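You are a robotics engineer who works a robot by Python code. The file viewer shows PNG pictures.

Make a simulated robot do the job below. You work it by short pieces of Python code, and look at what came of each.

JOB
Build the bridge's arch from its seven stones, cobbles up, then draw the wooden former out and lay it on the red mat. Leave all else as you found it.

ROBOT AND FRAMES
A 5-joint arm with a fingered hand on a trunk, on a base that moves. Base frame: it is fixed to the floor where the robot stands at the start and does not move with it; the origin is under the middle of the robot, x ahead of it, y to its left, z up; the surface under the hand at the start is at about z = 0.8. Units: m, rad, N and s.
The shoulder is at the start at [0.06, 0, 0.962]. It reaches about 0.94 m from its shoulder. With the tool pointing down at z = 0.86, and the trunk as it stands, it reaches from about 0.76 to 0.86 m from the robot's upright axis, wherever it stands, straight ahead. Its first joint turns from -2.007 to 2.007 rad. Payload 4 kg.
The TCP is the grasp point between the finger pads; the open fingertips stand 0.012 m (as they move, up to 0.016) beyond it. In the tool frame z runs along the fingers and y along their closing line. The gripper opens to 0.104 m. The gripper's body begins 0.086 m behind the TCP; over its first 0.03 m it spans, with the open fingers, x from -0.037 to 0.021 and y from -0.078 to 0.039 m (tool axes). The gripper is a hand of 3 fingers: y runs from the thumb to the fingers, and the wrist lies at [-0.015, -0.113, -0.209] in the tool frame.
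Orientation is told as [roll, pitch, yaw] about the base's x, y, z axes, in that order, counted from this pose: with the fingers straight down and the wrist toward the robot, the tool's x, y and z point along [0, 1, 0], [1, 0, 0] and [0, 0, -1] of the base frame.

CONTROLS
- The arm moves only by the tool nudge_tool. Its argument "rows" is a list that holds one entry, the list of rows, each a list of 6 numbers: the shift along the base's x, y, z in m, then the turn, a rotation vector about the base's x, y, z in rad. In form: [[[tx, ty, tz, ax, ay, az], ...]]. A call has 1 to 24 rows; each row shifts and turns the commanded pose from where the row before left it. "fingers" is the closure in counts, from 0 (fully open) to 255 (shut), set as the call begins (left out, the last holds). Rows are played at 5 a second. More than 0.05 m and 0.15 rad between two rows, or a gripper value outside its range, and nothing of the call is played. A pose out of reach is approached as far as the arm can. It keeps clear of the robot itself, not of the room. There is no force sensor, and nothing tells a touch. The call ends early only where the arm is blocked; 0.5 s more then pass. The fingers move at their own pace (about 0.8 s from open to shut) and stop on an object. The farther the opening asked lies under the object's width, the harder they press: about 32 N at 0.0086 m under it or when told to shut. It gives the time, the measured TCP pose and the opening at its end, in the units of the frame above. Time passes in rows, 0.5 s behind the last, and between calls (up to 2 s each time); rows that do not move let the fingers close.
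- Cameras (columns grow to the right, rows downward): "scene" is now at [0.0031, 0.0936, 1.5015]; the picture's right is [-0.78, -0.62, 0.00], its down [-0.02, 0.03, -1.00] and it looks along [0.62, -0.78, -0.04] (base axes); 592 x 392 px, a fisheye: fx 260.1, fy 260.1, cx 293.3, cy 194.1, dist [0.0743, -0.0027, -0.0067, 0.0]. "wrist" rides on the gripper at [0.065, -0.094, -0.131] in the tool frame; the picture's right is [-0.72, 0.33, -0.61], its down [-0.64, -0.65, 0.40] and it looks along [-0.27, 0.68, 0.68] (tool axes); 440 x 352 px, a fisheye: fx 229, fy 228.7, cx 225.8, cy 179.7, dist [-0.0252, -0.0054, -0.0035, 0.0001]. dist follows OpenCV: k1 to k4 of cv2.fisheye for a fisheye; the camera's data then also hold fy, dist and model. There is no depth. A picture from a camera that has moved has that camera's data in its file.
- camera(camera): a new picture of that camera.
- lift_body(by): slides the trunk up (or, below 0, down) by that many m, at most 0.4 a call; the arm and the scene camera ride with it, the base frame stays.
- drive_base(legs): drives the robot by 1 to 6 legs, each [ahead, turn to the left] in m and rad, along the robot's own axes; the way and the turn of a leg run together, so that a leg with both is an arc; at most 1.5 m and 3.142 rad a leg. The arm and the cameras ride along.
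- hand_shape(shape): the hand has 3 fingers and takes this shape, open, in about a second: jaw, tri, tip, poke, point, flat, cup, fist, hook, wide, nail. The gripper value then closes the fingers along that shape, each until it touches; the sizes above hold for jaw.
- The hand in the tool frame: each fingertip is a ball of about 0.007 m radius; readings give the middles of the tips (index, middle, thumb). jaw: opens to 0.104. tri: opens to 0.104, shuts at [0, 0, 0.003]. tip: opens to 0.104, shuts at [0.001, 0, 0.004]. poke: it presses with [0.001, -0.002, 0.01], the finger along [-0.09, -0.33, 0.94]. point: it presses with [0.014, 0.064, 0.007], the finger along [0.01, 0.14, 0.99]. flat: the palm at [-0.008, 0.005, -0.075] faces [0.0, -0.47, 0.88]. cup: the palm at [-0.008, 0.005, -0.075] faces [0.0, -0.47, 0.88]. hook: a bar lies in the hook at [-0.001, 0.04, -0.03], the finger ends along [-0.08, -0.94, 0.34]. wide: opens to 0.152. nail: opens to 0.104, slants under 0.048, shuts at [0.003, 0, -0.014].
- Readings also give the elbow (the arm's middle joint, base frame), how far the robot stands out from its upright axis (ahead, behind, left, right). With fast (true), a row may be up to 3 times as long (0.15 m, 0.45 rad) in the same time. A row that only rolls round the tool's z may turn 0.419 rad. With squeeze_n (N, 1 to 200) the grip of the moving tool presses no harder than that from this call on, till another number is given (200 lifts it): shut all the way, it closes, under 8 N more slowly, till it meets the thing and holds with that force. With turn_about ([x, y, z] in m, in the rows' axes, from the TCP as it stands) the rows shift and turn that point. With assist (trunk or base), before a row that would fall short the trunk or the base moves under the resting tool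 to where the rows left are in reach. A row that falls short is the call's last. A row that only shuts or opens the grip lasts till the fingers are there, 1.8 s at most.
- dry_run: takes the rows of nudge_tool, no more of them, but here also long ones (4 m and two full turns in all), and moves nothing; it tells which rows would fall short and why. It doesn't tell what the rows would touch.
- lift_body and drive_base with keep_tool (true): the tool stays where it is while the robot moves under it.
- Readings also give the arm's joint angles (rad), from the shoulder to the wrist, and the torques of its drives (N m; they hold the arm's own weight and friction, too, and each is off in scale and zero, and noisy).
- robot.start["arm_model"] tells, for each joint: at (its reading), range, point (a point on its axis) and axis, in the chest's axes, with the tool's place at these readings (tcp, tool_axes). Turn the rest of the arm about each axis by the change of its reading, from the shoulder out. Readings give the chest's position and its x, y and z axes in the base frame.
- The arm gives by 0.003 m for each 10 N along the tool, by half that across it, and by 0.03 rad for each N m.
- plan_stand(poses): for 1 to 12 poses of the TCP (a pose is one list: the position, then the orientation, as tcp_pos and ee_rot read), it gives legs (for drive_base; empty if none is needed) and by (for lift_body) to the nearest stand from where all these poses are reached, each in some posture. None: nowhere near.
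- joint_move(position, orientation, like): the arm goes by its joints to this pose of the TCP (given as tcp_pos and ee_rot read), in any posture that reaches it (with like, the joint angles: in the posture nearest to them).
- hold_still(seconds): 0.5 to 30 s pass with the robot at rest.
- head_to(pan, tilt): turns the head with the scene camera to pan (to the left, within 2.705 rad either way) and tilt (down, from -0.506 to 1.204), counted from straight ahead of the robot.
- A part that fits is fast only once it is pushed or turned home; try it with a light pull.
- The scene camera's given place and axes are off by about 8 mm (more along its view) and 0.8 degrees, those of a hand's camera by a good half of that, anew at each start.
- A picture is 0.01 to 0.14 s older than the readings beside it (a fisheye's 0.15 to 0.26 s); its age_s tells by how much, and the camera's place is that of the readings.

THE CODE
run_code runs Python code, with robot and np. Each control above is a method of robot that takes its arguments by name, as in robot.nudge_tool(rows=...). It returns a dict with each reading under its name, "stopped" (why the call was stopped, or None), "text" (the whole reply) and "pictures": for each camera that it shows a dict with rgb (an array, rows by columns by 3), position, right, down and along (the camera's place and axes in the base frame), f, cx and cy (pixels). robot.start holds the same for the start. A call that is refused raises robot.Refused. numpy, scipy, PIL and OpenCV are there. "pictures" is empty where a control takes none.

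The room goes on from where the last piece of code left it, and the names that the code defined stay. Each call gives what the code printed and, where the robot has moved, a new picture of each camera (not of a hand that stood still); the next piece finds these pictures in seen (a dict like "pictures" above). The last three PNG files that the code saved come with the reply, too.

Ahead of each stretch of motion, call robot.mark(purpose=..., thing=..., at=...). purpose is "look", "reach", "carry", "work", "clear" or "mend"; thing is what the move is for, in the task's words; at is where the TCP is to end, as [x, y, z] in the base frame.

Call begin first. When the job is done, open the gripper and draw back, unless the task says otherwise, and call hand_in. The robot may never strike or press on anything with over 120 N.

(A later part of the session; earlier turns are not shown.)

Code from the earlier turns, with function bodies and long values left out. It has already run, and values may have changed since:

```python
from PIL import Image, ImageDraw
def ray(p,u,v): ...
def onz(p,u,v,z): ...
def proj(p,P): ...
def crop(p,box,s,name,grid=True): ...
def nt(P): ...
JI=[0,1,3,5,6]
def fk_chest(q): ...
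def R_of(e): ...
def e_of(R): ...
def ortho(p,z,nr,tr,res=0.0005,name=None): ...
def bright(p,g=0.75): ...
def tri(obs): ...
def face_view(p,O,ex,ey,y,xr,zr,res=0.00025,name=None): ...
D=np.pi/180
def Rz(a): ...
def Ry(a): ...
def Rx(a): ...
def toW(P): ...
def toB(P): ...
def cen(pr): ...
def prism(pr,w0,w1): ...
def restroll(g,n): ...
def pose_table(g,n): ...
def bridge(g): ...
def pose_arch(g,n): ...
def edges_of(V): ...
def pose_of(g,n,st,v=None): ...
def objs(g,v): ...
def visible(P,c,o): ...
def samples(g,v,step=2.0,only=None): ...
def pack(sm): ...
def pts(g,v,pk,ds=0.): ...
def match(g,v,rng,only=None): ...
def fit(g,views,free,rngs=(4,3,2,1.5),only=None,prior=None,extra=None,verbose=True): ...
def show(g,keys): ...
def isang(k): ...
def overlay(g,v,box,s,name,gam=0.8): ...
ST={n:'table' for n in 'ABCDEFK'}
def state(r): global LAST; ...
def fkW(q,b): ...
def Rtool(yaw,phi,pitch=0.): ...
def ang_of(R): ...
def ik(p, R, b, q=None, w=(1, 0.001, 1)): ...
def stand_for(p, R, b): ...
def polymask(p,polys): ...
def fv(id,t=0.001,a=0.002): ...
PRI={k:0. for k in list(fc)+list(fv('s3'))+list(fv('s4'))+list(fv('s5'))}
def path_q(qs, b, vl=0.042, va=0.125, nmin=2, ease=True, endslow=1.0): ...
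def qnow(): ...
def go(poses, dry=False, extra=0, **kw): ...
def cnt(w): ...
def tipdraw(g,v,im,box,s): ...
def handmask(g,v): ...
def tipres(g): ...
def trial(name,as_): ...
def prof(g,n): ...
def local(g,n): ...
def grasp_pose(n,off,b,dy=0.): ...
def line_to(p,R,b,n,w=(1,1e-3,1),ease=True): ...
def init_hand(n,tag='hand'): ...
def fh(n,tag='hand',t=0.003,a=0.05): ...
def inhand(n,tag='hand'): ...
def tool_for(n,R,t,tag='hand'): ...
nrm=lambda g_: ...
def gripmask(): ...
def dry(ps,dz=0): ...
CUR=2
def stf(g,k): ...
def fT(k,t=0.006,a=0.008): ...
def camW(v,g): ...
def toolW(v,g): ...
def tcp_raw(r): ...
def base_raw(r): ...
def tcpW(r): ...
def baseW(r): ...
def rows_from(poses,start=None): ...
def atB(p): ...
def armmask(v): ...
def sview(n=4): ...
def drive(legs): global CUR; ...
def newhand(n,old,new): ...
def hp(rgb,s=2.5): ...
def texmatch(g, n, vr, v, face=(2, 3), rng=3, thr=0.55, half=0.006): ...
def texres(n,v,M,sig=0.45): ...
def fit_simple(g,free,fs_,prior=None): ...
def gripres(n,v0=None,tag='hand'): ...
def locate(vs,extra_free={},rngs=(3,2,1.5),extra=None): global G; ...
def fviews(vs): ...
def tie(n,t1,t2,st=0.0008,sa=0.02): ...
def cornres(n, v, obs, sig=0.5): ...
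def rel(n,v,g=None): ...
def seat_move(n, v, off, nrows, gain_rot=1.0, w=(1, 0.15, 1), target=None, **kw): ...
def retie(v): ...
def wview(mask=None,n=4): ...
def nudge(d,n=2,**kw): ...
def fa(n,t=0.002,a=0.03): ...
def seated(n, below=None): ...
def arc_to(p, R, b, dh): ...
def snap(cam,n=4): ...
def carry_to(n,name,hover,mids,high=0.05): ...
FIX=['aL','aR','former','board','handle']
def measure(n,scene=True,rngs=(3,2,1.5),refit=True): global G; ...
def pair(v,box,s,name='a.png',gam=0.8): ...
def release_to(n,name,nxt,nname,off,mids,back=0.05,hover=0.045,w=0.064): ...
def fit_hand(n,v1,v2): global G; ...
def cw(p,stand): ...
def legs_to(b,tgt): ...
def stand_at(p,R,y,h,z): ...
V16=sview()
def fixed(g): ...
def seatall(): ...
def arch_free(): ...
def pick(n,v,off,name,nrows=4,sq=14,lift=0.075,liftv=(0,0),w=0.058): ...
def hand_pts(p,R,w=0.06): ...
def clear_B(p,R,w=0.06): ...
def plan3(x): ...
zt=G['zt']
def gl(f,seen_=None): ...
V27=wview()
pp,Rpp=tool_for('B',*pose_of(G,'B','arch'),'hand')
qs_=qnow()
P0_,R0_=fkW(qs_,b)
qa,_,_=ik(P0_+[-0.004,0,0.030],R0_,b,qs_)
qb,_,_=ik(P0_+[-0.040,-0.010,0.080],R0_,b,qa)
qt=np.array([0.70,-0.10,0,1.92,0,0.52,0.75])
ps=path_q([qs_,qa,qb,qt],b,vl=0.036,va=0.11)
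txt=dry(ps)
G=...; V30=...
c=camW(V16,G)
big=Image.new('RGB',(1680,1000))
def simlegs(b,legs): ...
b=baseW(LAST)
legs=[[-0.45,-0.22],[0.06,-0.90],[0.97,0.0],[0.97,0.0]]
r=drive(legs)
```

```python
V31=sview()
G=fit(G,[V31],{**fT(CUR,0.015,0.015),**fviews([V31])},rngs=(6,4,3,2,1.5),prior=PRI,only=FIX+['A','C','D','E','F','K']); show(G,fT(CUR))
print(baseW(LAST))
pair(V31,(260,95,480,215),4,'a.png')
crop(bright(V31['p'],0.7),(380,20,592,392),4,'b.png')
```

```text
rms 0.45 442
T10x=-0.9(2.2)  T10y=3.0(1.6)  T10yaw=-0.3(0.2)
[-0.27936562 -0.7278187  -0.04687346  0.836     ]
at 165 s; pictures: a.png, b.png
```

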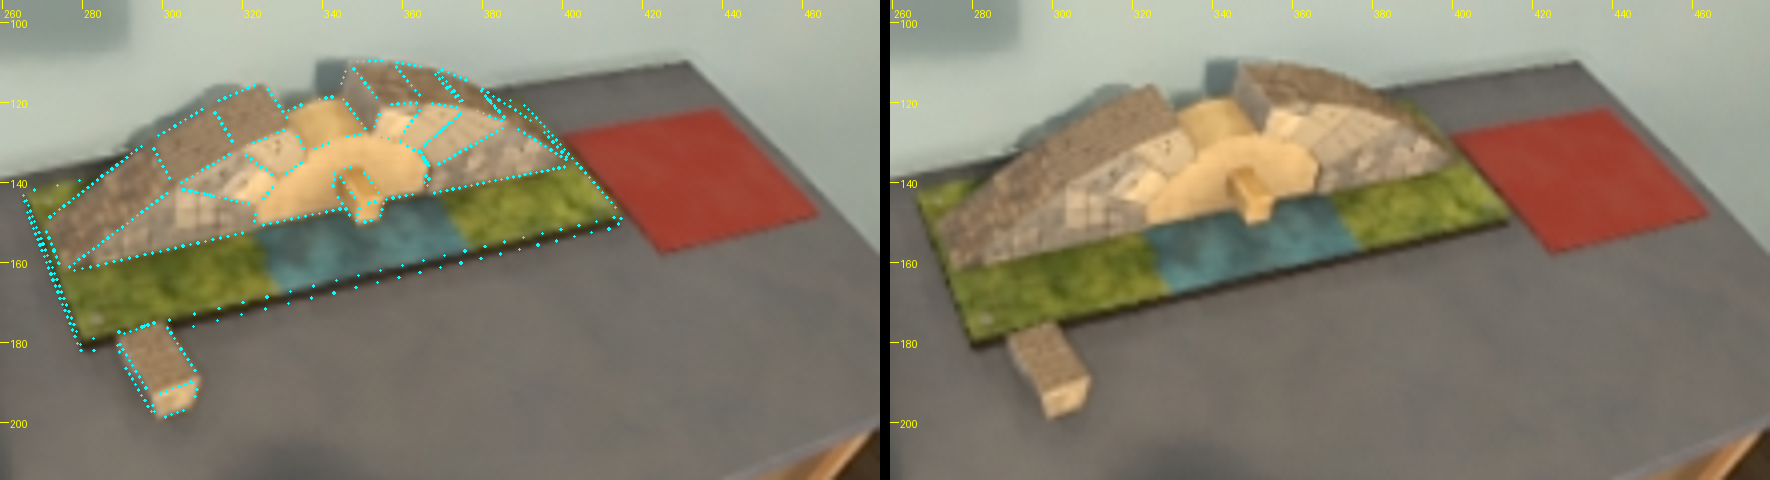

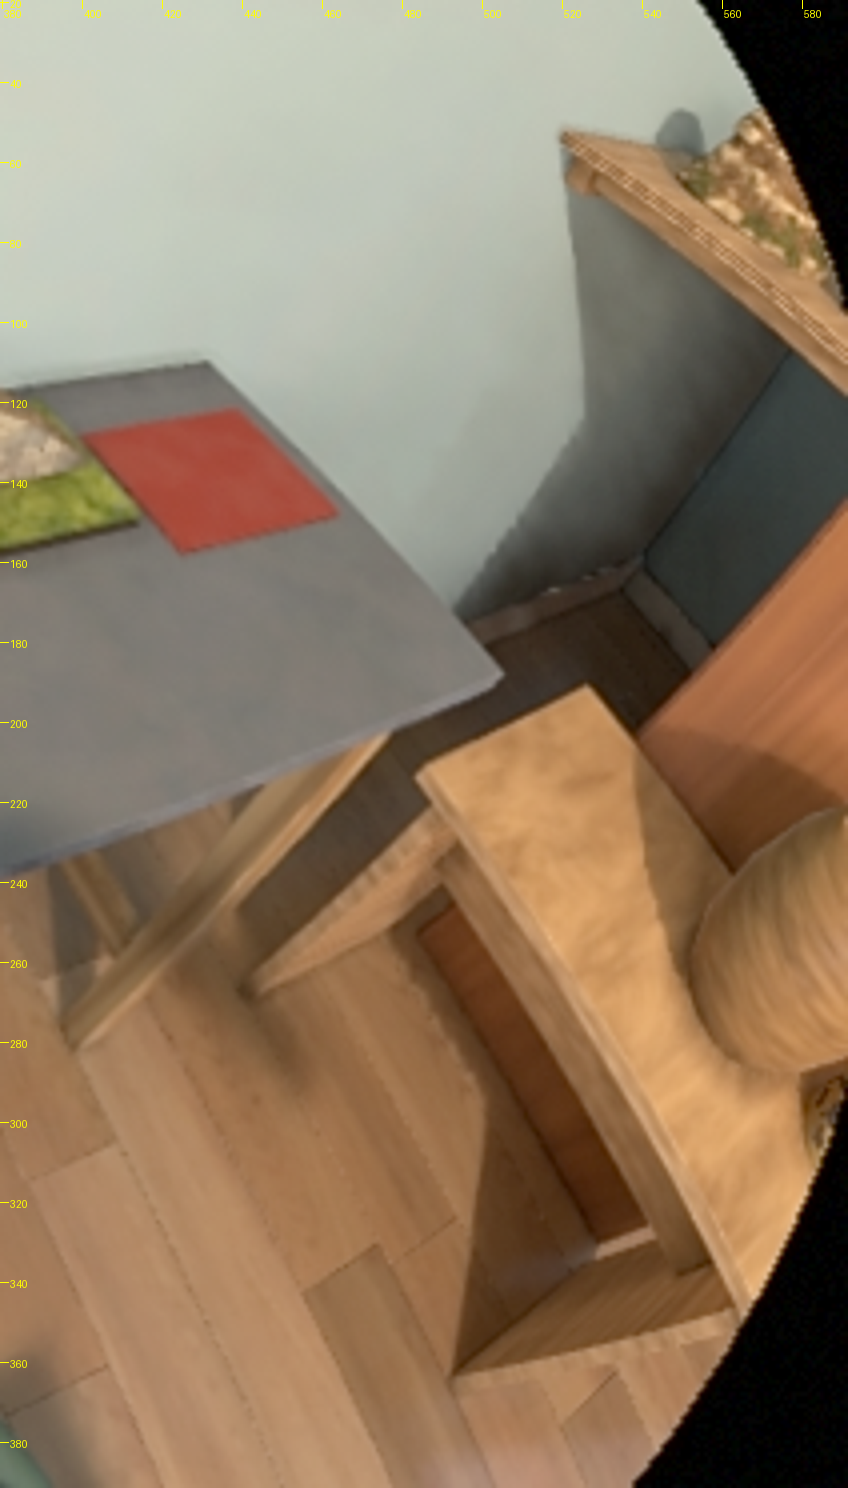

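```python
c=camW(V31,G); c5=camW(V16,G)
for nm,u,z in [('mat bl',(400.3,127.8),zt),('mat br',(438.7,121.3),zt),('mat fr',(464.3,148),zt),('mat fl',(424.5,157.8),zt),('table corner',(505,188),zt),('leg foot',(398.5,282),0),('bench foot far',(440,268.5),0),('bench foot near',(492.5,362),0)]:
    print(nm,onz(c,*u,z).round(4))
for z in (0.45,0.5,0.55): print(z,onz(c,483,212,z).round(3),onz(c5,453,330,z).round(3),onz(c,566,348,z).round(3))
for nm,u in [('mat bl',(348,189.5)),('mat fl',(348,240.5)),('mat fr',(425.5,246))]: print(nm,onz(c5,*u,zt).round(4))
pp,Rpp=tool_for('B',*pose_of(G,'B','arch'),'handb'); print(pp,ang_of(Rpp)/D)
for bb in ([0.28,-0.59,0.46],[0.305,-0.58,0.46],[0.33,-0.58,0.46],[0.305,-0.58,0.55]):
    bb=np.r_[bb,0.836]
    for w in ((1,1e-3,1),(1,0.3,1),(1,1,1)):
        q,e,rv=ik(pp,Rpp,bb,w=w); print(bb,w,q[JI].round(2),'W rot',(Rpp@rv/D).round(1))
```

```text
mat bl [0.2327 0.0424 0.7965]
mat br [0.409  0.0436 0.7965]
mat fr [ 0.4072 -0.0991  0.7965]
mat fl [ 0.2267 -0.1002  0.7965]
table corner [ 0.4305 -0.2815  0.7965]
leg foot [ 0.3609 -0.2501  0.    ]
bench foot far [ 0.6362 -0.2766  0.    ]
bench foot near [ 0.6536 -0.8704  0.    ]
0.45 [ 0.685 -0.21   0.45 ] [ 0.662 -0.223  0.45 ] [ 0.691 -0.907  0.45 ]
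0.5 [ 0.626 -0.226  0.5  ] [ 0.63  -0.232  0.5  ] [ 0.632 -0.881  0.5  ]
0.55 [ 0.568 -0.242  0.55 ] [ 0.599 -0.241  0.55 ] [ 0.573 -0.856  0.55 ]
mat bl [0.227  0.0402 0.7965]
mat fl [ 0.2272 -0.1018  0.7965]
mat fr [ 0.4063 -0.0994  0.7965]
[-0.0280305   0.01733713  0.89013884] [  2.40067323 -26.9289694   -3.55155197]
[ 0.28  -0.59   0.46   0.836] (1, 0.001, 1) [-1.62  0.51  1.23  0.73  0.56] W rot [ 0.5 -7.6  0.4]
[ 0.28  -0.59   0.46   0.836] (1, 0.3, 1) [-1.62  0.51  1.25  0.71  0.58] W rot [ 0.8 -6.9 -0.2]
[ 0.28  -0.59   0.46   0.836] (1, 1, 1) [-1.62  0.47  1.33  0.62  0.64] W rot [ 1.9 -3.4 -3.3]
[ 0.305 -0.58   0.46   0.836] (1, 0.001, 1) [-1.66  0.52  1.23  0.71  0.61] W rot [ 0.4 -5.6  0.3]
[ 0.305 -0.58   0.46   0.836] (1, 0.3, 1) [-1.66  0.51  1.25  0.69  0.62] W rot [ 0.6 -5.1 -0.2]
[ 0.305 -0.58   0.46   0.836] (1, 1, 1) [-1.66  0.48  1.31  0.62  0.67] W rot [ 1.4 -2.4 -2.4]
[ 0.33  -0.58   0.46   0.836] (1, 0.001, 1) [-1.69  0.56  1.18  0.71  0.65] W rot [ 0.3 -4.   0.2]
[ 0.33  -0.58   0.46   0.836] (1, 0.3, 1) [-1.69  0.55  1.19  0.7   0.66] W rot [ 0.4 -3.5 -0.1]
[ 0.33  -0.58   0.46   0.836] (1, 1, 1) [-1.69  0.53  1.24  0.64  0.69] W rot [ 1.  -1.6 -1.7]
[ 0.305 -0.58   0.55   0.836] (1, 0.001, 1) [-1.57  0.5   1.26  0.7   0.61] W rot [ 0.4 -5.6  0.3]
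[ 0.305 -0.58   0.55   0.836] (1, 0.3, 1) [-1.57  0.49  1.28  0.68  0.62] W rot [ 0.6 -5.  -0.2]
[ 0.305 -0.58   0.55   0.836] (1, 1, 1) [-1.57  0.47  1.33  0.61  0.67] W rot [ 1.4 -2.4 -2.4]
at 165 s; pictures: none, as the robot has not moved
```

```python
b=baseW(LAST); tgt=np.array([0.33,-0.585,0.50,b[3]])
legs=legs_to(b,tgt); print(legs,simlegs(b,legs))
qp,e,rv=ik(pp,Rpp,tgt,w=(1,0.3,1)); Pq,Rq=fkW(qp,tgt)
qe,_,_=ik(Pq+[0.05,-0.07,0.085],Rq,tgt,qp); print(qp[JI].round(2),qe[JI].round(2))
ps=path_q([qnow(),qe],b,vl=0.047,va=0.14)
print(len(ps)); print(np.array([p_ for p_,_ in ps]).round(3)[::3], ps[-1][0])
for f_ in np.linspace(0,1,5):
    bb=simlegs(b,[[legs[0][0]*min(1,2*f_),legs[0][1]*min(1,2*f_)],[legs[1][0]*max(0,2*f_-1),legs[1][1]*max(0,2*f_-1)]])[-1]; print(bb,fkW(qe,bb)[0].round(3))
P,Q=ps[-1]; print(min((np.hypot(*(c_[:2]-[-0.36,-0.155]))-0.035-r_,nm) for nm,c_,r_ in hand_pts(P,Q) if c_[2]-r_<1.0))
```

```text
[[np.float64(0.3168737489649747), np.float64(0.2806995323162245)], [np.float64(0.3168737489649747), np.float64(0.2661739264374226)]] [array([ 0.035, -0.698,  0.234,  0.836]), array([ 0.33 , -0.585,  0.5  ,  0.836])]
[-1.64  0.56  1.18  0.7   0.66] [-1.64  0.27  1.37  0.81  0.65]
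30
[[ 0.2   -1.037  0.951]
 [ 0.277 -0.922  0.956]
 [ 0.322 -0.79   0.96 ]
 [ 0.331 -0.652  0.963]
 [ 0.305 -0.516  0.967]
 [ 0.247 -0.39   0.969]
 [ 0.16  -0.282  0.971]
 [ 0.05  -0.197  0.973]
 [-0.076 -0.141  0.974]
 [-0.212 -0.115  0.975]] [-0.26565482 -0.11293898  0.97513883]
[-0.279 -0.728 -0.047  0.836] [-0.265 -0.113  0.975]
[-0.121 -0.724  0.093  0.836] [-0.193 -0.113  0.975]
[ 0.035 -0.698  0.234  0.836] [-0.122 -0.103  0.975]
[ 0.186 -0.651  0.367  0.836] [-0.049 -0.083  0.975]
[ 0.33  -0.585  0.5    0.836] [ 0.022 -0.053  0.975]
(np.float64(0.033708613559128346), 'thumb')
at 165 s; pictures: none, as the robot has not moved
```

```python
qe[0]=-1.55
ps=path_q([qnow(),qe],b,vl=0.059,va=0.14); print(len(ps))
P,Q=ps[-1]; print(P,min((np.hypot(*(c_[:2]-[-0.36,-0.155]))-0.035-r_,nm) for nm,c_,r_ in hand_pts(P,Q) if c_[2]-r_<1.0), fkW(qe,tgt)[0])
assert len(ps)<=24
robot.mark(purpose="carry", thing="left third arch stone", at=atB(pp))
r=go(ps,fast=True)
if not r['stopped'] and np.linalg.norm(tcpW(r)[0]-P)<0.01:
    b=baseW(LAST); legs=legs_to(b,tgt); r=drive(legs); print(r['text'])
```

```text
24
[-0.21078541 -0.11127241  0.97513926] (np.float64(0.08584092871149021), 'thumb') [ 0.06796217 -0.02271114  0.97513926]
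n=24 max 0.056 0.112 tcp [-212.2 -109.5  974.2] ang [-33.9 -22.9  -3.1] err [-1.4  1.7 -0.9] [0.1 0.  0. ] open 0.043 q [-1.553  0.267  1.375  0.799  0.648] chest 0.836
stand 11 [ 0.3263 -0.5843  0.5041  0.8375] None open 0.043
clock: 173.5
tcp_pos: [0.4796, -0.9589, 0.9751]
ee_rot: [0.401, 0.051, -0.281]
opening: 0.043
shape: jaw
fingertips: [[0.0057, 0.0261, 0.0042], [-0.0105, 0.0278, 0.0046], [-0.0014, -0.0322, 0.0032]]
joint angles: [-1.555, 0.267, 0.0, 1.374, 0.0, 0.801, 0.651]
joint torques: [-0.4, -17.47, -0.41, -7.91, 0.06, -0.63, 0.02]
elbow: [0.0061, -1.0998, 1.152]
trunk travel left (down, up): [-0.35, 0.64]
robot x, y, heading: [-0.1289, -1.0698, -1.329]
stands out: [0.286, 0.286, 0.669, 0.326]
chest position: [-0.1295, -1.0702, 0.8375]
chest axes: [[0.2382, -0.9712, -0.0005], [0.9712, 0.2382, -0.0002], [0.0004, -0.0005, 1.0]]
head pan, tilt: [1.3, 0.902]
at 173 s; pictures: scene, wrist
```

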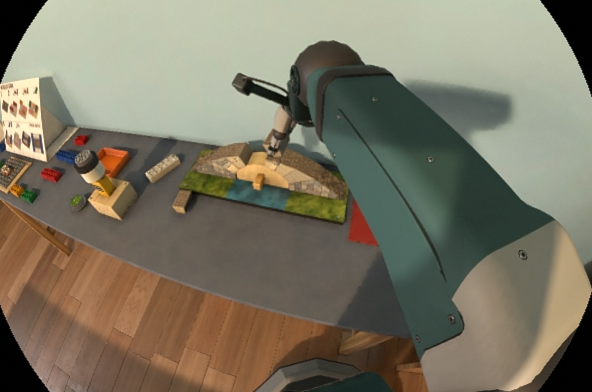

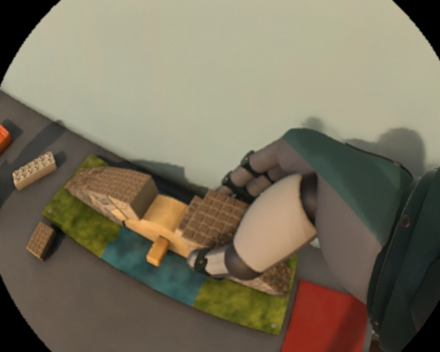

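```python
V32=sview(); V33=wview('grip')
oth=FIX+['A','C','D','E','F','K']
G=fit(G,[V32,V33],{**fT(CUR),**fviews([V32,V33])},rngs=(5,3,2,1.5),prior=PRI,only=oth); show(G,{**fT(CUR),**fv(V33['id'])})
G=fit(G,[V32,V33],fh('B','handb',0.001,0.02),rngs=(2,1.5,1.2),only=['B']); show(G,fh('B','handb'))
pair(V33,(90,150,270,290),5,'a.png',0.7); pair(V32,(200,120,320,200),7,'b.png',0.7)
b=baseW(LAST); print(b)
pp,Rpp=tool_for('B',*pose_of(G,'B','arch'),'handb'); print(pp,ang_of(Rpp)/D)
for w in ((1,1e-3,1),(1,0.3,1),(1,1,1)):
    q,e,rv=ik(pp,Rpp,b,w=w); print(w,q[JI].round(2),'W rot',(Rpp@rv/D).round(1))
```

```text
rms 0.449 895
T11x=-4.6(1.3)  T11y=-0.5(1.1)  T11yaw=-0.0(0.1)  w76_0=-0.5(0.8)  w76_1=-0.1(0.9)  w76_2=0.1(0.3)  w76_3=0.1(0.1)  w76_4=-0.1(0.1)  w76_5=0.1(0.1)
rms 0.402 67
Bhandb0=-5.3(0.3)  Bhandb1=0.2(0.5)  Bhandb2=6.3(0.7)  Bhandb3=2.1(0.7)  Bhandb4=-26.6(1.0)  Bhandb5=-3.0(0.5)
[ 0.32182923 -0.58435225  0.5090003   0.8375    ]
[-0.02709826  0.01660528  0.89068955] [  3.03241563 -26.61821056  -1.50653563]
(1, 0.001, 1) [-1.63  0.52  1.26  0.64  0.64] W rot [ 0.2 -3.1  0.1]
(1, 0.3, 1) [-1.63  0.51  1.26  0.63  0.65] W rot [ 0.3 -2.7 -0.2]
(1, 1, 1) [-1.63  0.5   1.3   0.59  0.67] W rot [ 0.8 -1.2 -1.3]
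at 173 s; pictures: a.png, b.png
```

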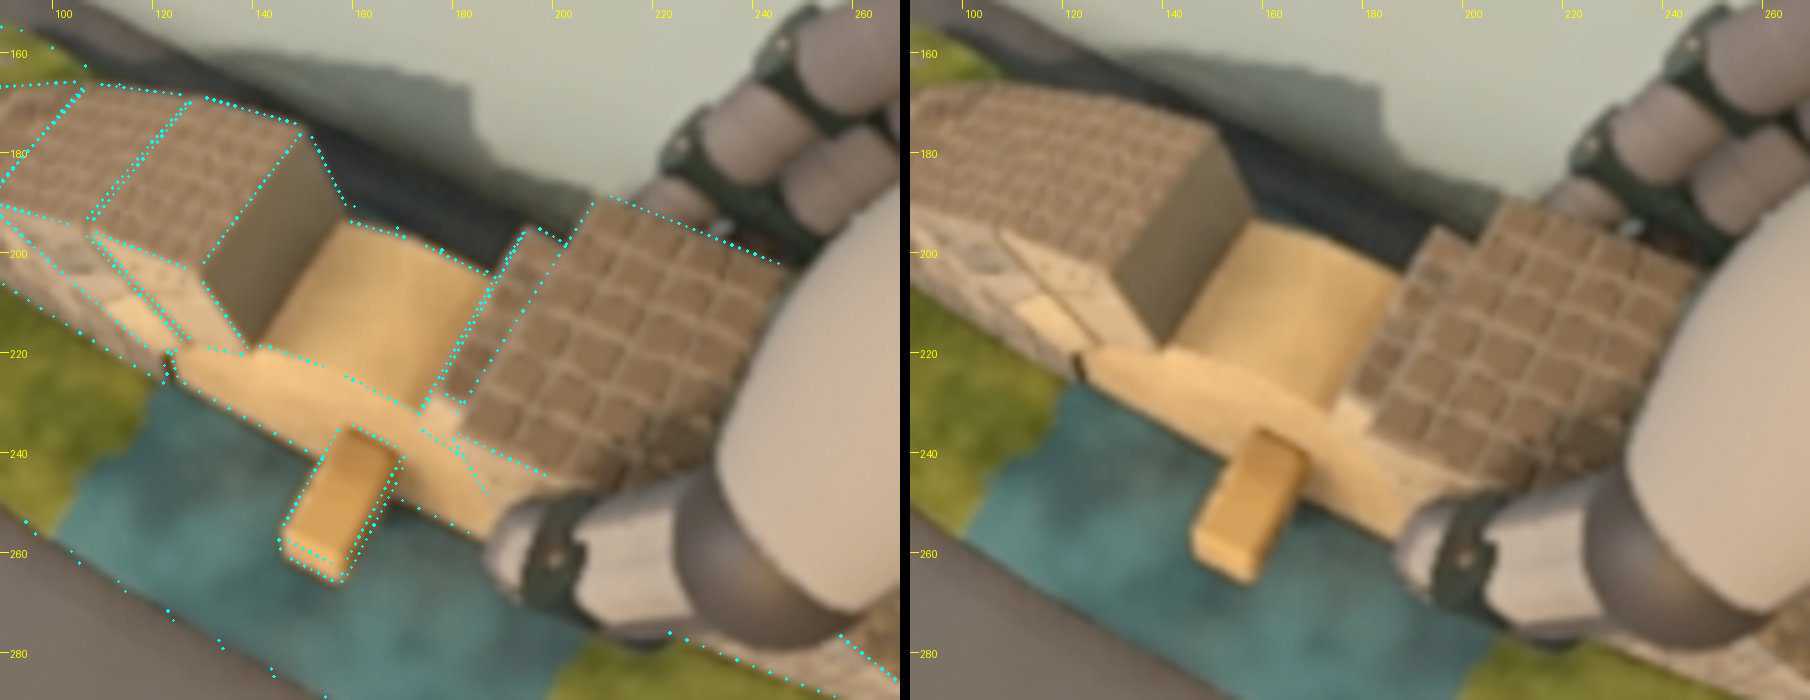

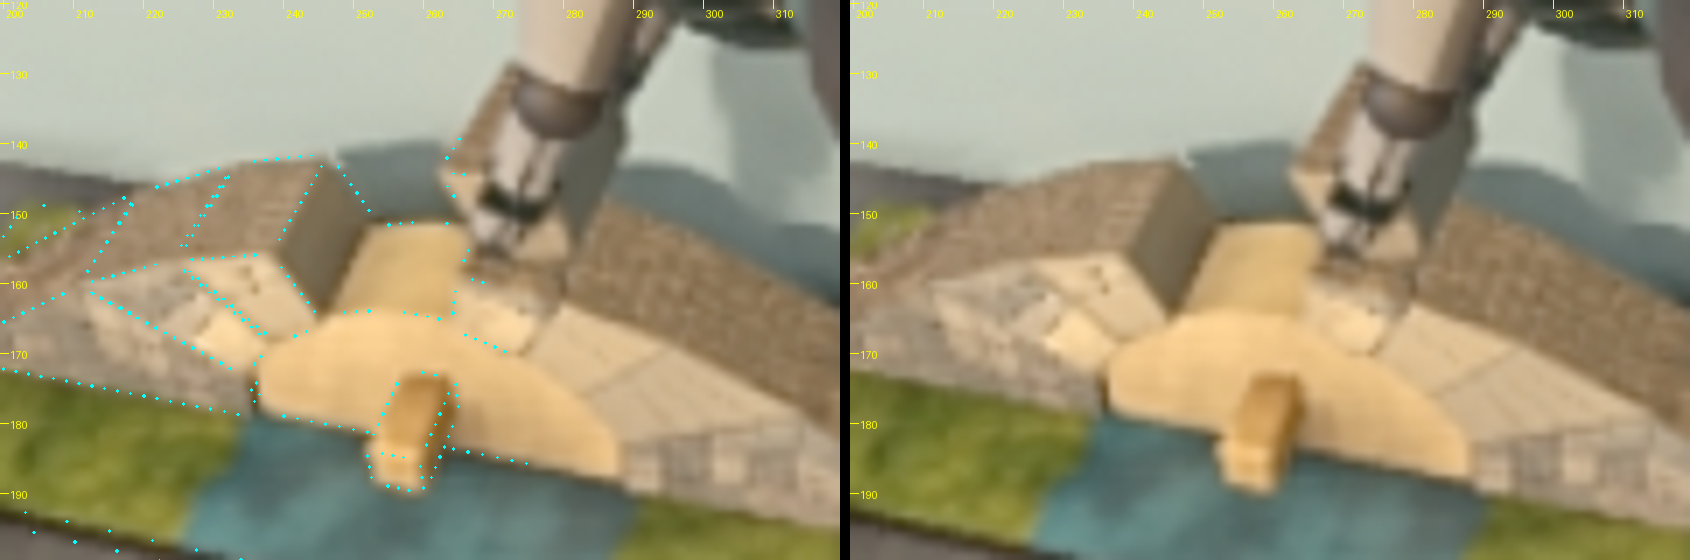

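```python
qp,e,rv=ik(pp,Rpp,b,w=(1,0.3,1)); Pq,Rq=fkW(qp,b)
qh,_,_=ik(Pq+[0.004,0,0.016],Rq,b,qp); qh2,_,_=ik(Pq+[0.014,-0.004,0.045],Rq,b,qp)
ps=path_q([qnow(),qh2,qh],b,vl=0.030,va=0.1); txt=dry(ps+[(Pq,Rq)]); print(txt)
if 'every row' in txt:
    robot.mark(purpose="carry", thing="left third arch stone", at=atB(pp)); go(ps)
    vs=measure('B',True,rngs=(5,3,2,1.5))
    pair(vs[0],(130,150,290,310),5,'a.png',0.7); pair(vs[1],(210,125,300,195),9,'b.png',0.7)
```

```text
every row is in reach
n=6 max 0.026 0.029 tcp [-25.2  15.8 906.5] ang [  3.1 -23.6  -1.2] err [-2.  -0.8 -0.2] [0.1 0.  0.2] open 0.043 q [-1.623  0.508  1.225  0.675  0.641] chest 0.8375
rms 0.446 1118
w77_0=3.0(0.2)  w77_1=2.4(0.2)  w77_2=0.0(0.1)  w77_3=-0.1(0.1)  w77_4=-0.2(0.0)  w77_5=-0.1(0.0)
rms 0.365 64
Bhandb0=-5.4(0.2)  Bhandb1=0.1(0.3)  Bhandb2=6.4(0.4)  Bhandb3=1.8(0.4)  Bhandb4=-26.5(0.4)  Bhandb5=-2.8(0.4)
B off seat mm [ 6.6  3.5 15.8] deg [ 0.1 -3.2  0.2]
at 175 s; pictures: scene, wrist, a.png, b.png
```

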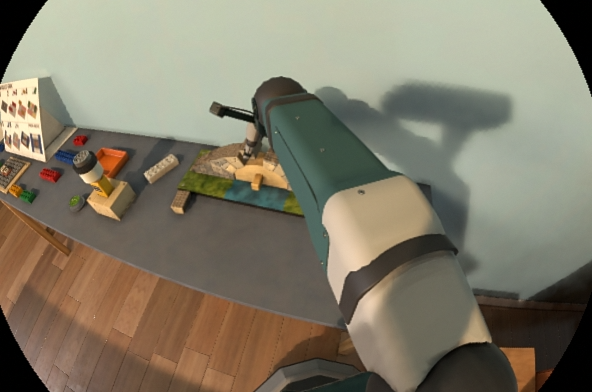

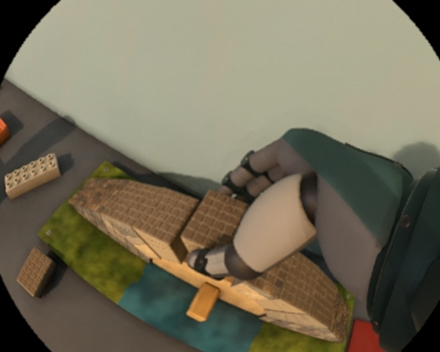

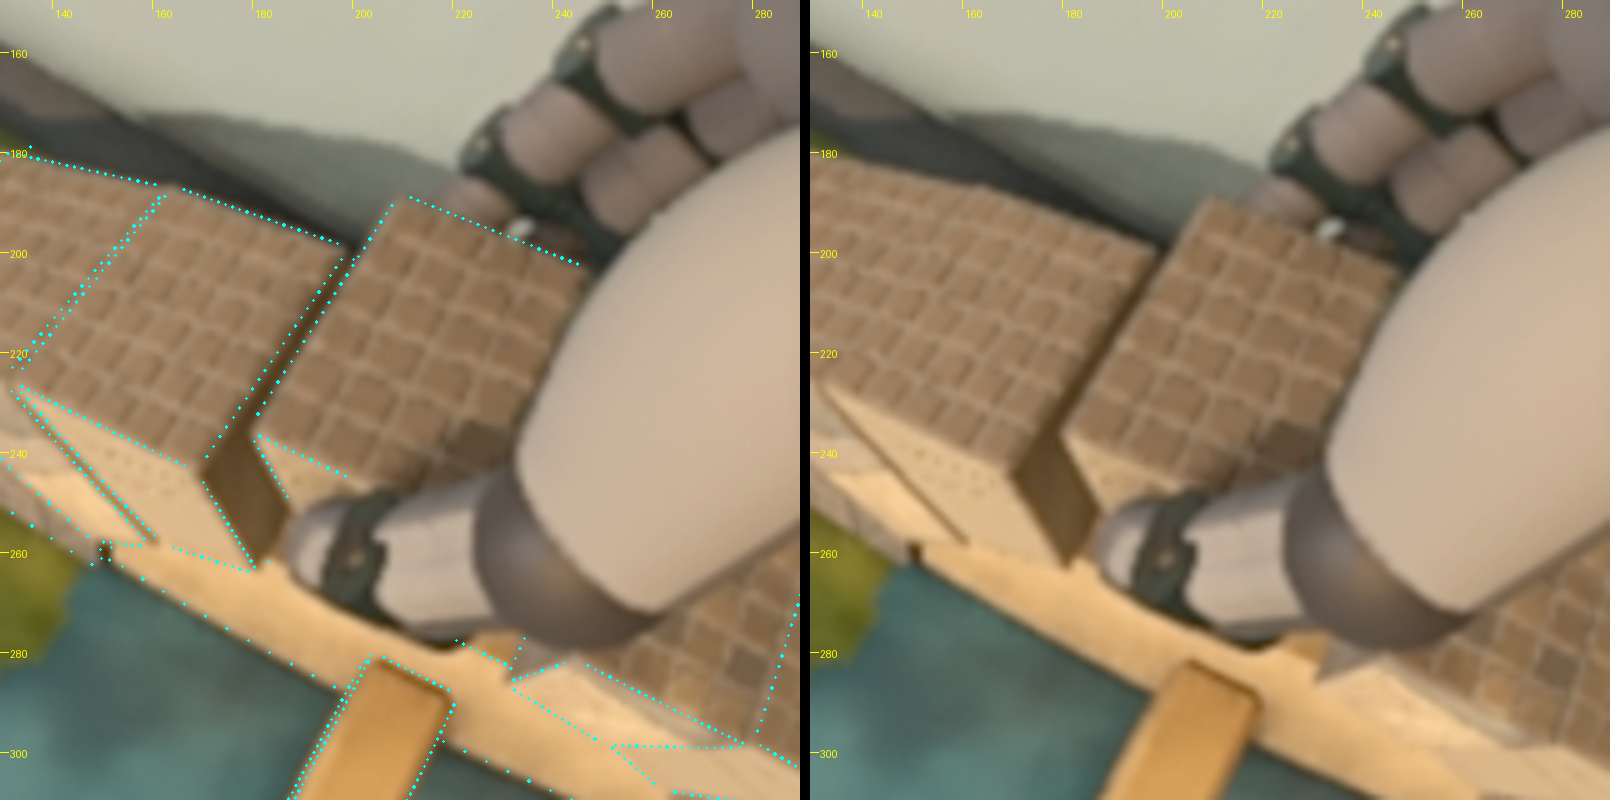

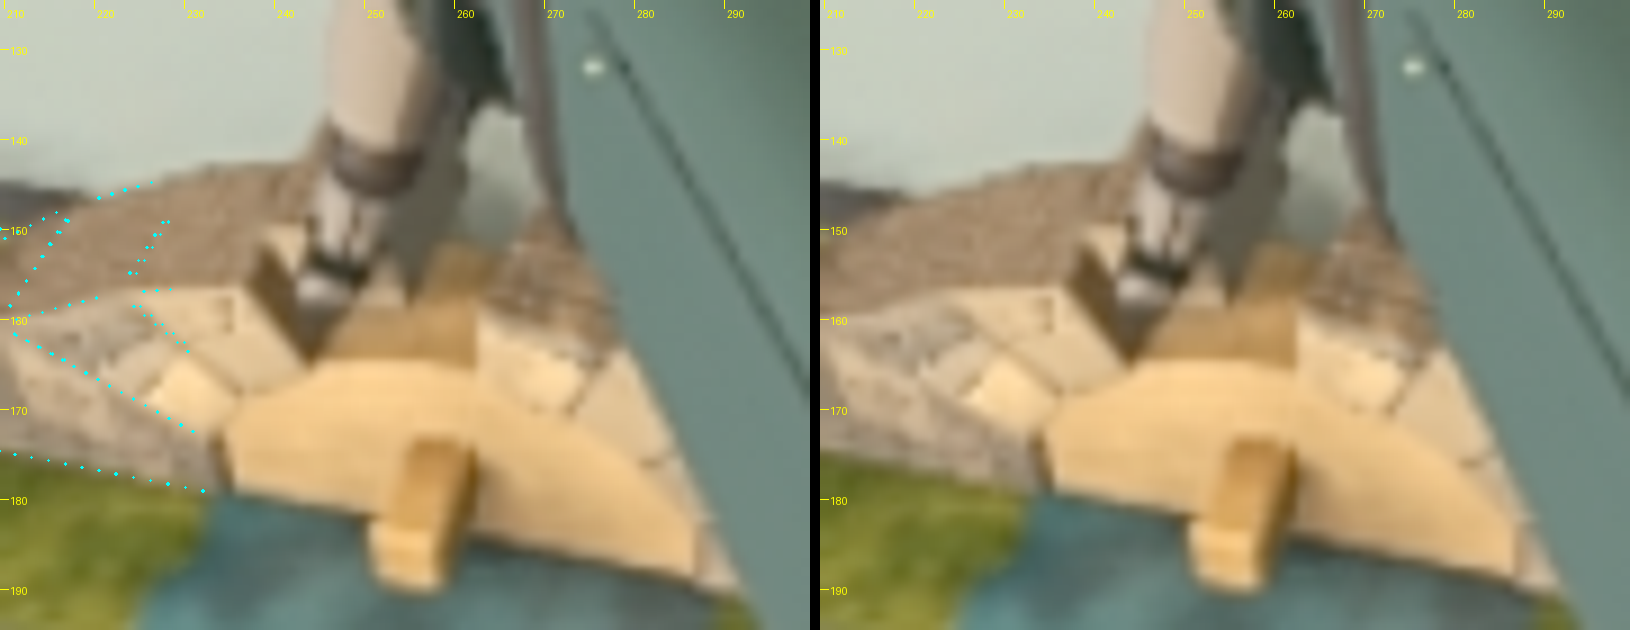

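```python
seat_move('B',vs[0],[0.002,0,0.003],3,w=(1,0.3,1))
vs=measure('B',True,rngs=(5,3,2,1.5))
pair(vs[0],(140,170,270,300),6,'a.png',0.7); pair(vs[1],(215,135,285,190),12,'b.png',0.7)
```

```text
move [ -4.5  -3.5 -12.7] left over deg [-0.2 -2.2  0.1]
n=3 max 0.007 0.008 tcp [-31.4  14.1 892.9] ang [  2.4 -24.5  -1.4] err [-1.8  1.8 -0.9] [-0.4 -0.1 -0.3] open 0.043 q [-1.632  0.506  1.269  0.627  0.665] chest 0.8362
rms 0.461 1051
w79_0=3.4(0.2)  w79_1=2.4(0.2)  w79_2=1.9(0.1)  w79_3=-0.0(0.1)  w79_4=-0.1(0.1)  w79_5=-0.1(0.0)
rms 0.307 64
Bhandb0=-5.3(0.2)  Bhandb1=0.1(0.3)  Bhandb2=6.5(0.4)  Bhandb3=1.6(0.4)  Bhandb4=-26.5(0.4)  Bhandb5=-3.0(0.3)
B off seat mm [ 2.3 -0.3  3.5] deg [-0.3 -2.2 -0.7]
at 176 s; pictures: scene, wrist, a.png, b.png
```

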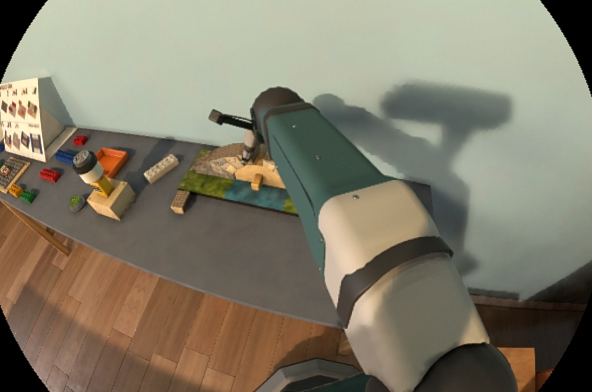

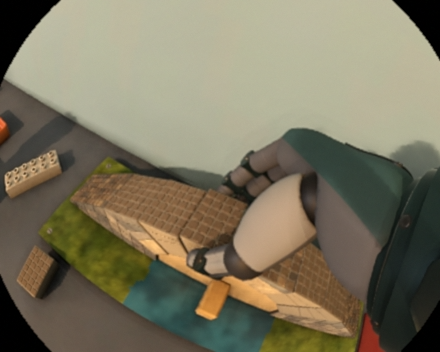

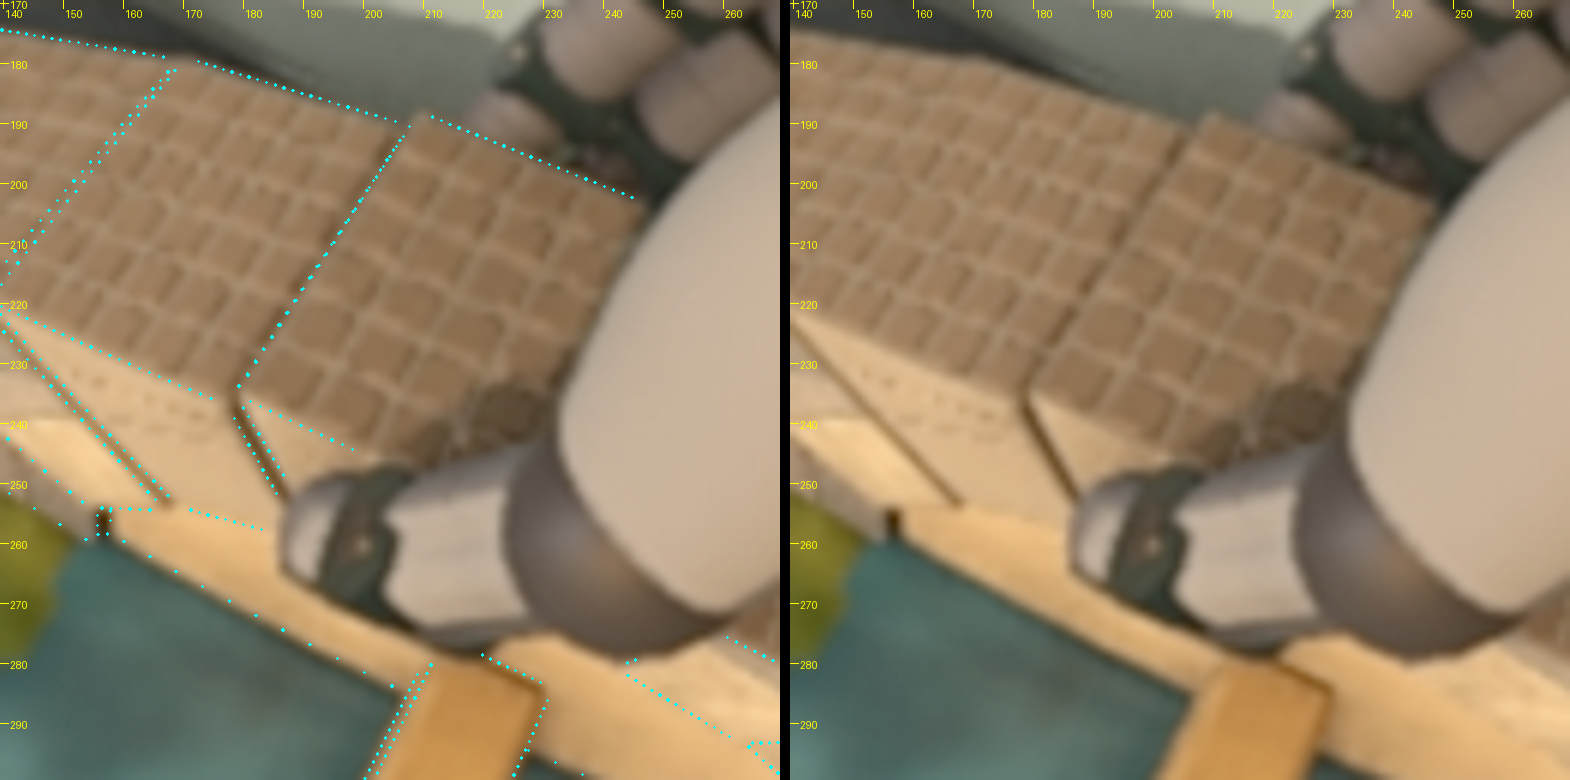

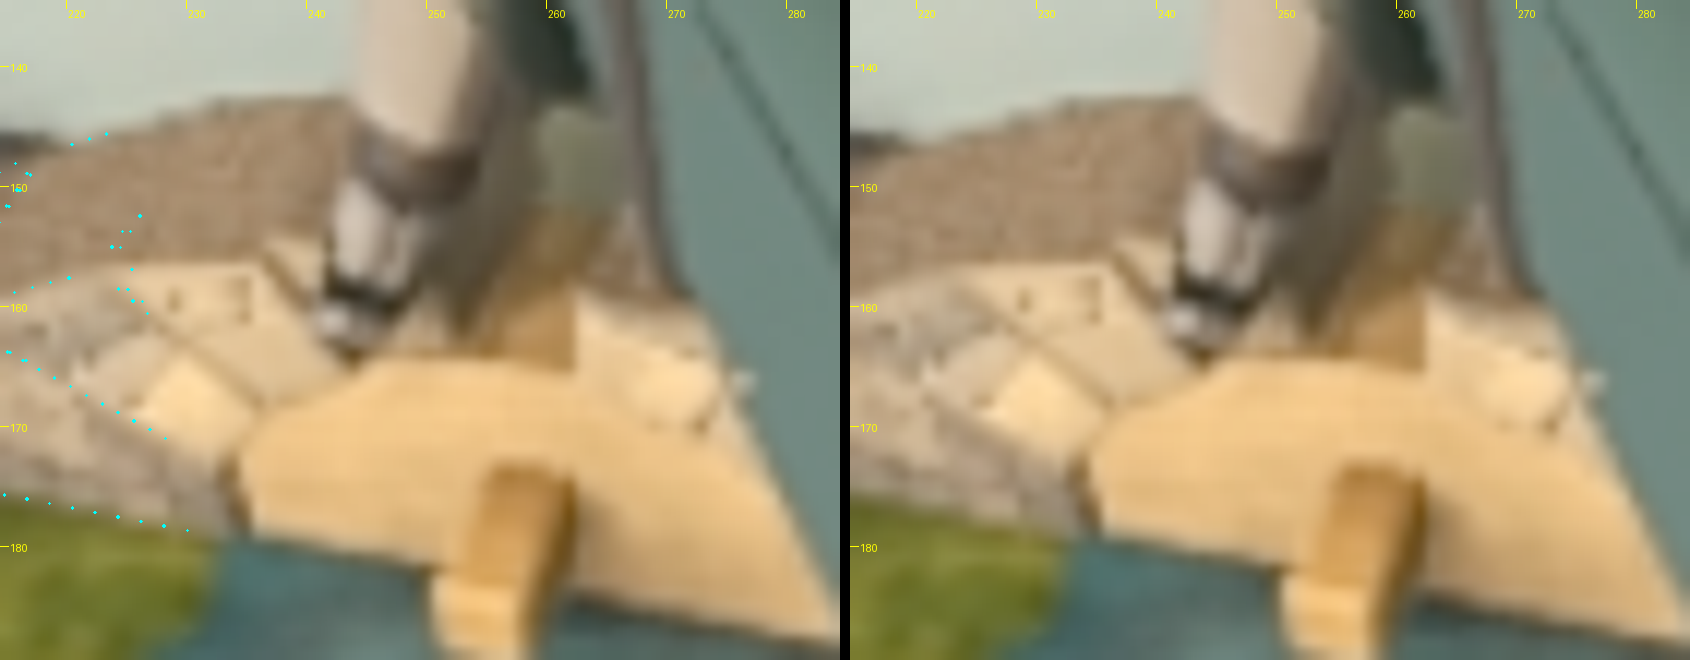

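```python
nudge([-0.0019,0.0003,-0.0036],2)
vs=measure('B',True,rngs=(5,3,2,1.5))
pair(vs[0],(140,170,270,300),6,'a.png',0.7); pair(vs[1],(215,135,285,190),12,'b.png',0.7)
```

```text
n=2 max 0.002 0.003 tcp [-32.1  13.3 891. ] ang [  2.4 -24.5  -1.4] err [ 1.2 -1.1  1.7] [ 0.  -0.3 -0. ] open 0.0427 q [-1.634  0.511  1.271  0.621  0.665] chest 0.8362
rms 0.465 1021
w81_0=4.6(0.3)  w81_1=2.3(0.2)  w81_2=1.5(0.1)  w81_3=-0.0(0.1)  w81_4=-0.2(0.1)  w81_5=0.0(0.0)
rms 0.309 63
Bhandb0=-5.5(0.3)  Bhandb1=0.6(0.3)  Bhandb2=6.5(0.4)  Bhandb3=1.2(0.4)  Bhandb4=-26.4(0.4)  Bhandb5=-3.3(0.4)
B off seat mm [0.5 0.1 0.5] deg [-0.8 -2.1 -0.8]
at 177 s; pictures: scene, wrist, a.png, b.png
```

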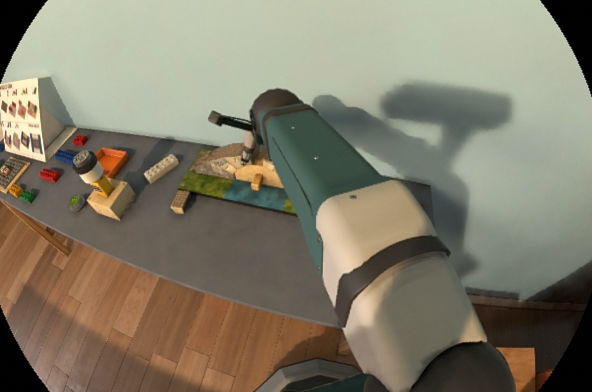

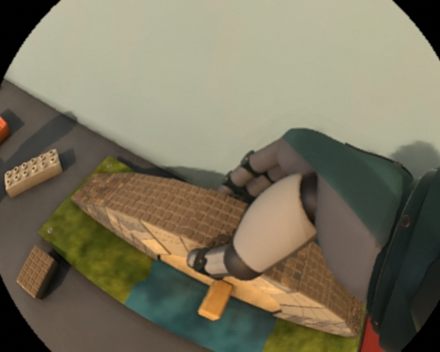

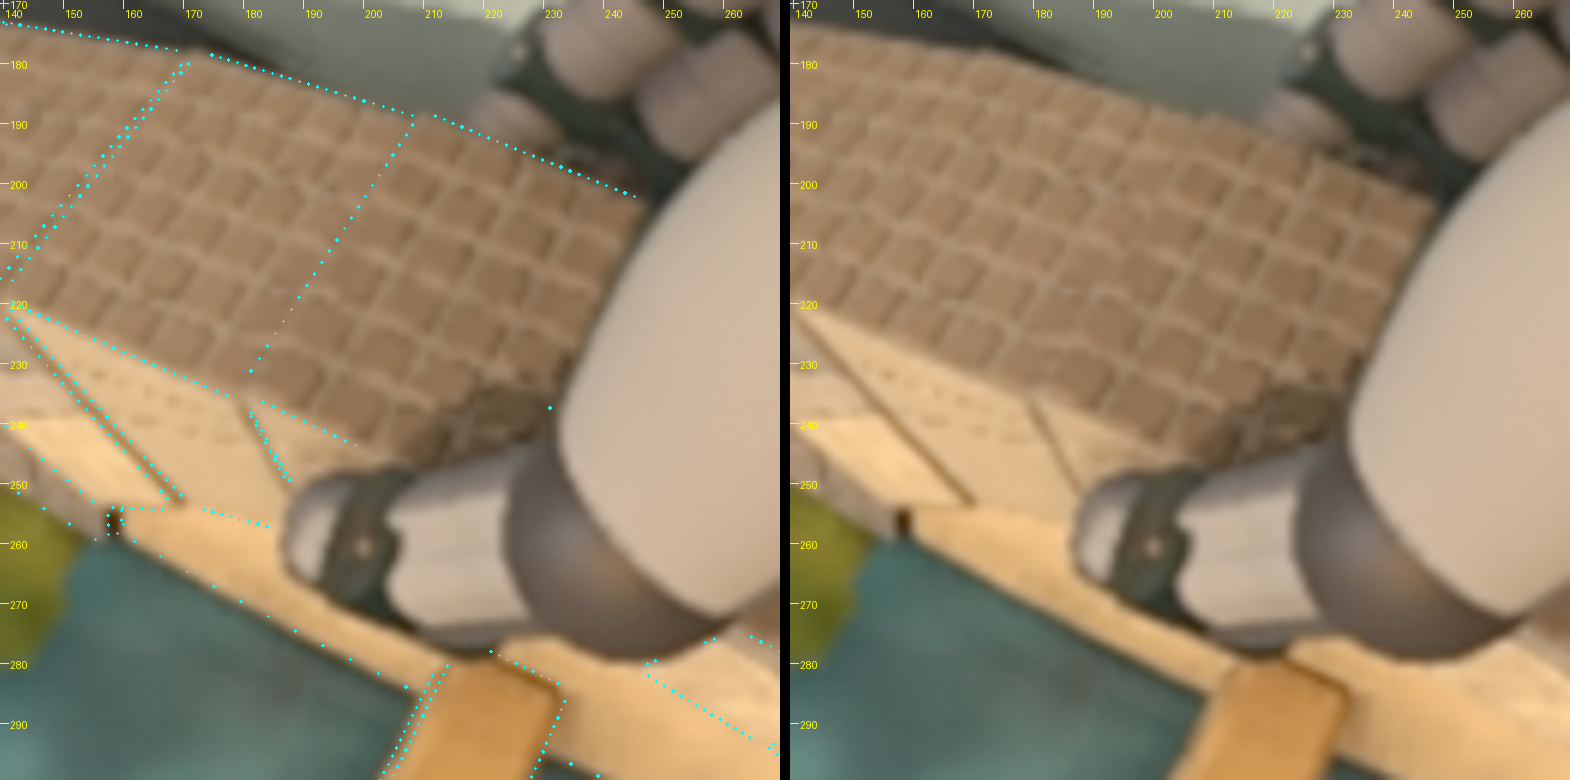

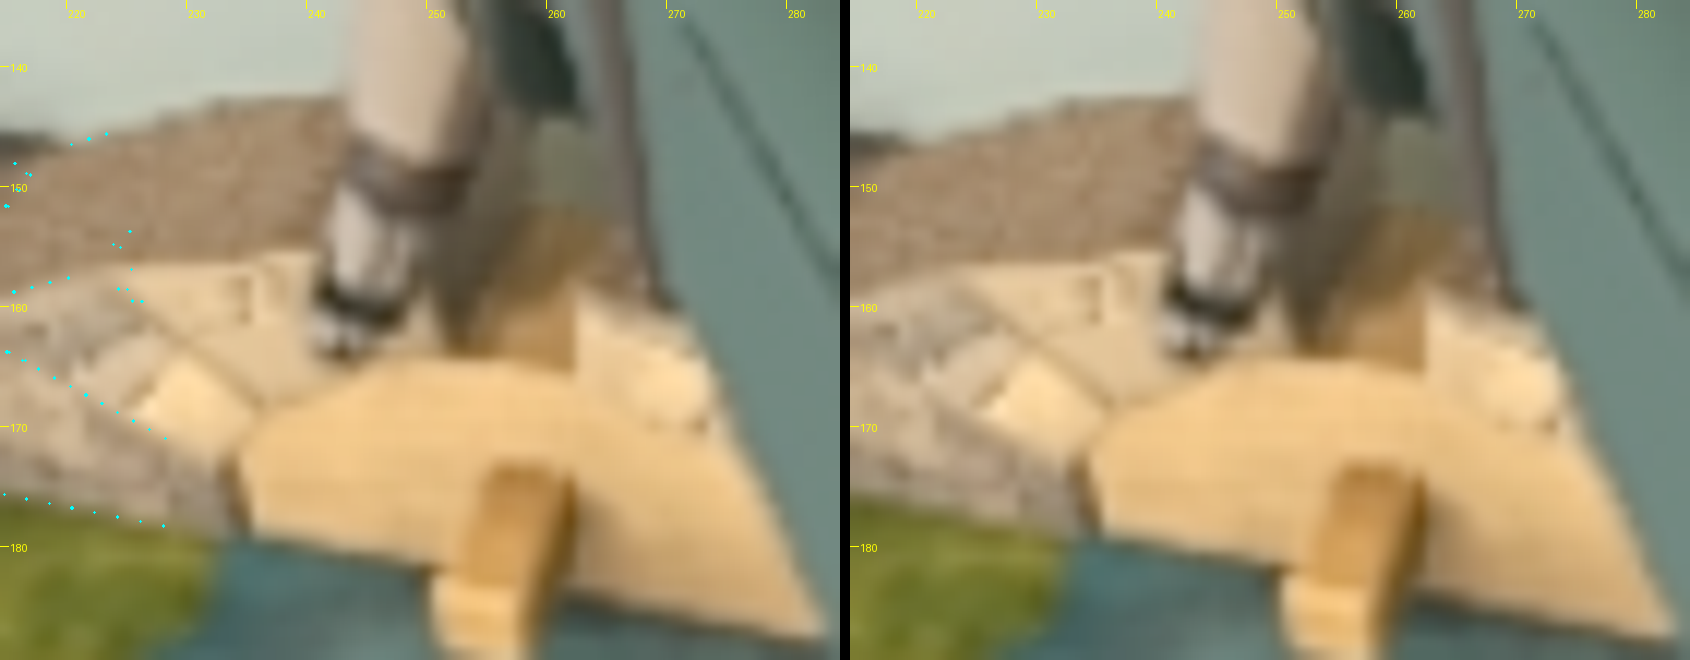

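```python
b=baseW(LAST); zt=G['zt']
R,t=pose_table(G,'K'); pgK=t+Rz(G['Kyaw'])@np.array([-0.002,0,0]); pgK[2]=zt+0.0235
RgK=Rtool(G['Kyaw'],2*D)
bK,qK,e,rv=stand_at(pgK,RgK,-0.60,0.06,b[3]); print(bK.round(3),qK[JI].round(2),e)
ppK=pose_arch(G,'K')[1]+(pgK-t); bP,qP,e,rv=stand_at(ppK,Rtool(G['byaw'],2*D),-0.593,0.06,b[3]); print(bP.round(3),qP[JI].round(2),e)
legs=legs_to(b,bK); print(legs,simlegs(b,legs))
qKh,_,_=ik(pgK+[0.0,-0.01,0.11],RgK,bK,qK); print(qKh[JI].round(2))
for f_ in np.linspace(0,1,7):
    bb=simlegs(b,[[legs[0][0]*min(1,2*f_),legs[0][1]*min(1,2*f_)],[legs[1][0]*max(0,2*f_-1),legs[1][1]*max(0,2*f_-1)]])[-1]; print(bb,fkW(qKh,bb)[0].round(3))
P0_,R0_=fkW(qnow(),b)
robot.mark(purpose="clear", thing="left third arch stone", at=atB(P0_-R0_[:,2]*0.05))
r=state(robot.nudge_tool(rows=[[[0.]*6]],fingers=cnt(0.064))); ST['B']='arch'; print(r['opening'])
go(line_to(P0_-R0_[:,2]*0.05,R0_,b,3,ease=False))
V34=wview(); V35=sview()
G=fit(G,[V34,V35],{**fviews([V34,V35]),**fa('B')},rngs=(5,3,2,1.5),prior=PRI,extra=seated('B','C')); show(G,fa('B'))
pair(V34,(130,170,280,320),5,'a.png',0.7); pair(V35,(215,135,285,190),12,'b.png',0.7)
```

```text
[-0.177 -0.6    0.06   0.836] [-1.59  0.05  2.04  0.4  -0.06] 3.237055154132873e-13
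[-0.07  -0.593  0.06   0.836] [-1.47  0.31  1.49  0.7  -0.06] 2.2567115395854365e-13
[[np.float64(-0.2540453796431611), np.float64(-0.727844685930071)], [np.float64(-0.2540453796431611), np.float64(0.27884439010657824)]] [array([ 0.075, -0.62 , -0.219,  0.836]), array([-0.177, -0.6  ,  0.06 ,  0.836])]
[-1.59 -0.07  1.85  0.71 -0.06]
[ 0.321 -0.584  0.509  0.836] [ 0.12  -0.144  0.93 ]
[ 0.243 -0.616  0.266  0.836] [ 0.154 -0.141  0.93 ]
[ 0.16  -0.628  0.024  0.836] [ 0.187 -0.145  0.93 ]
[ 0.075 -0.62  -0.219  0.836] [ 0.218 -0.158  0.93 ]
[-0.008 -0.606 -0.126  0.836] [ 0.091 -0.133  0.93 ]
[-0.092 -0.599 -0.033  0.836] [-0.037 -0.118  0.93 ]
[-0.177 -0.6    0.06   0.836] [-0.167 -0.116  0.93 ]
0.0634
n=3 max 0.016 0.009 tcp [-10.6  16.5 933.4] ang [  2.6 -23.3  -1. ] err [ 1.1  0.6 -1.9] [ 0.3  0.3 -0.3] open 0.064 q [-1.607  0.478  1.194  0.737  0.632] chest 0.8362
rms 0.43 1118
Ba0=0.7(0.2)  Ba1=-0.4(0.3)  Ba2=-0.3(0.4)  Ba3=-0.2(0.6)  Ba4=0.2(0.3)  Ba5=-0.8(0.3)
at 179 s; pictures: scene, wrist, a.png, b.png
```

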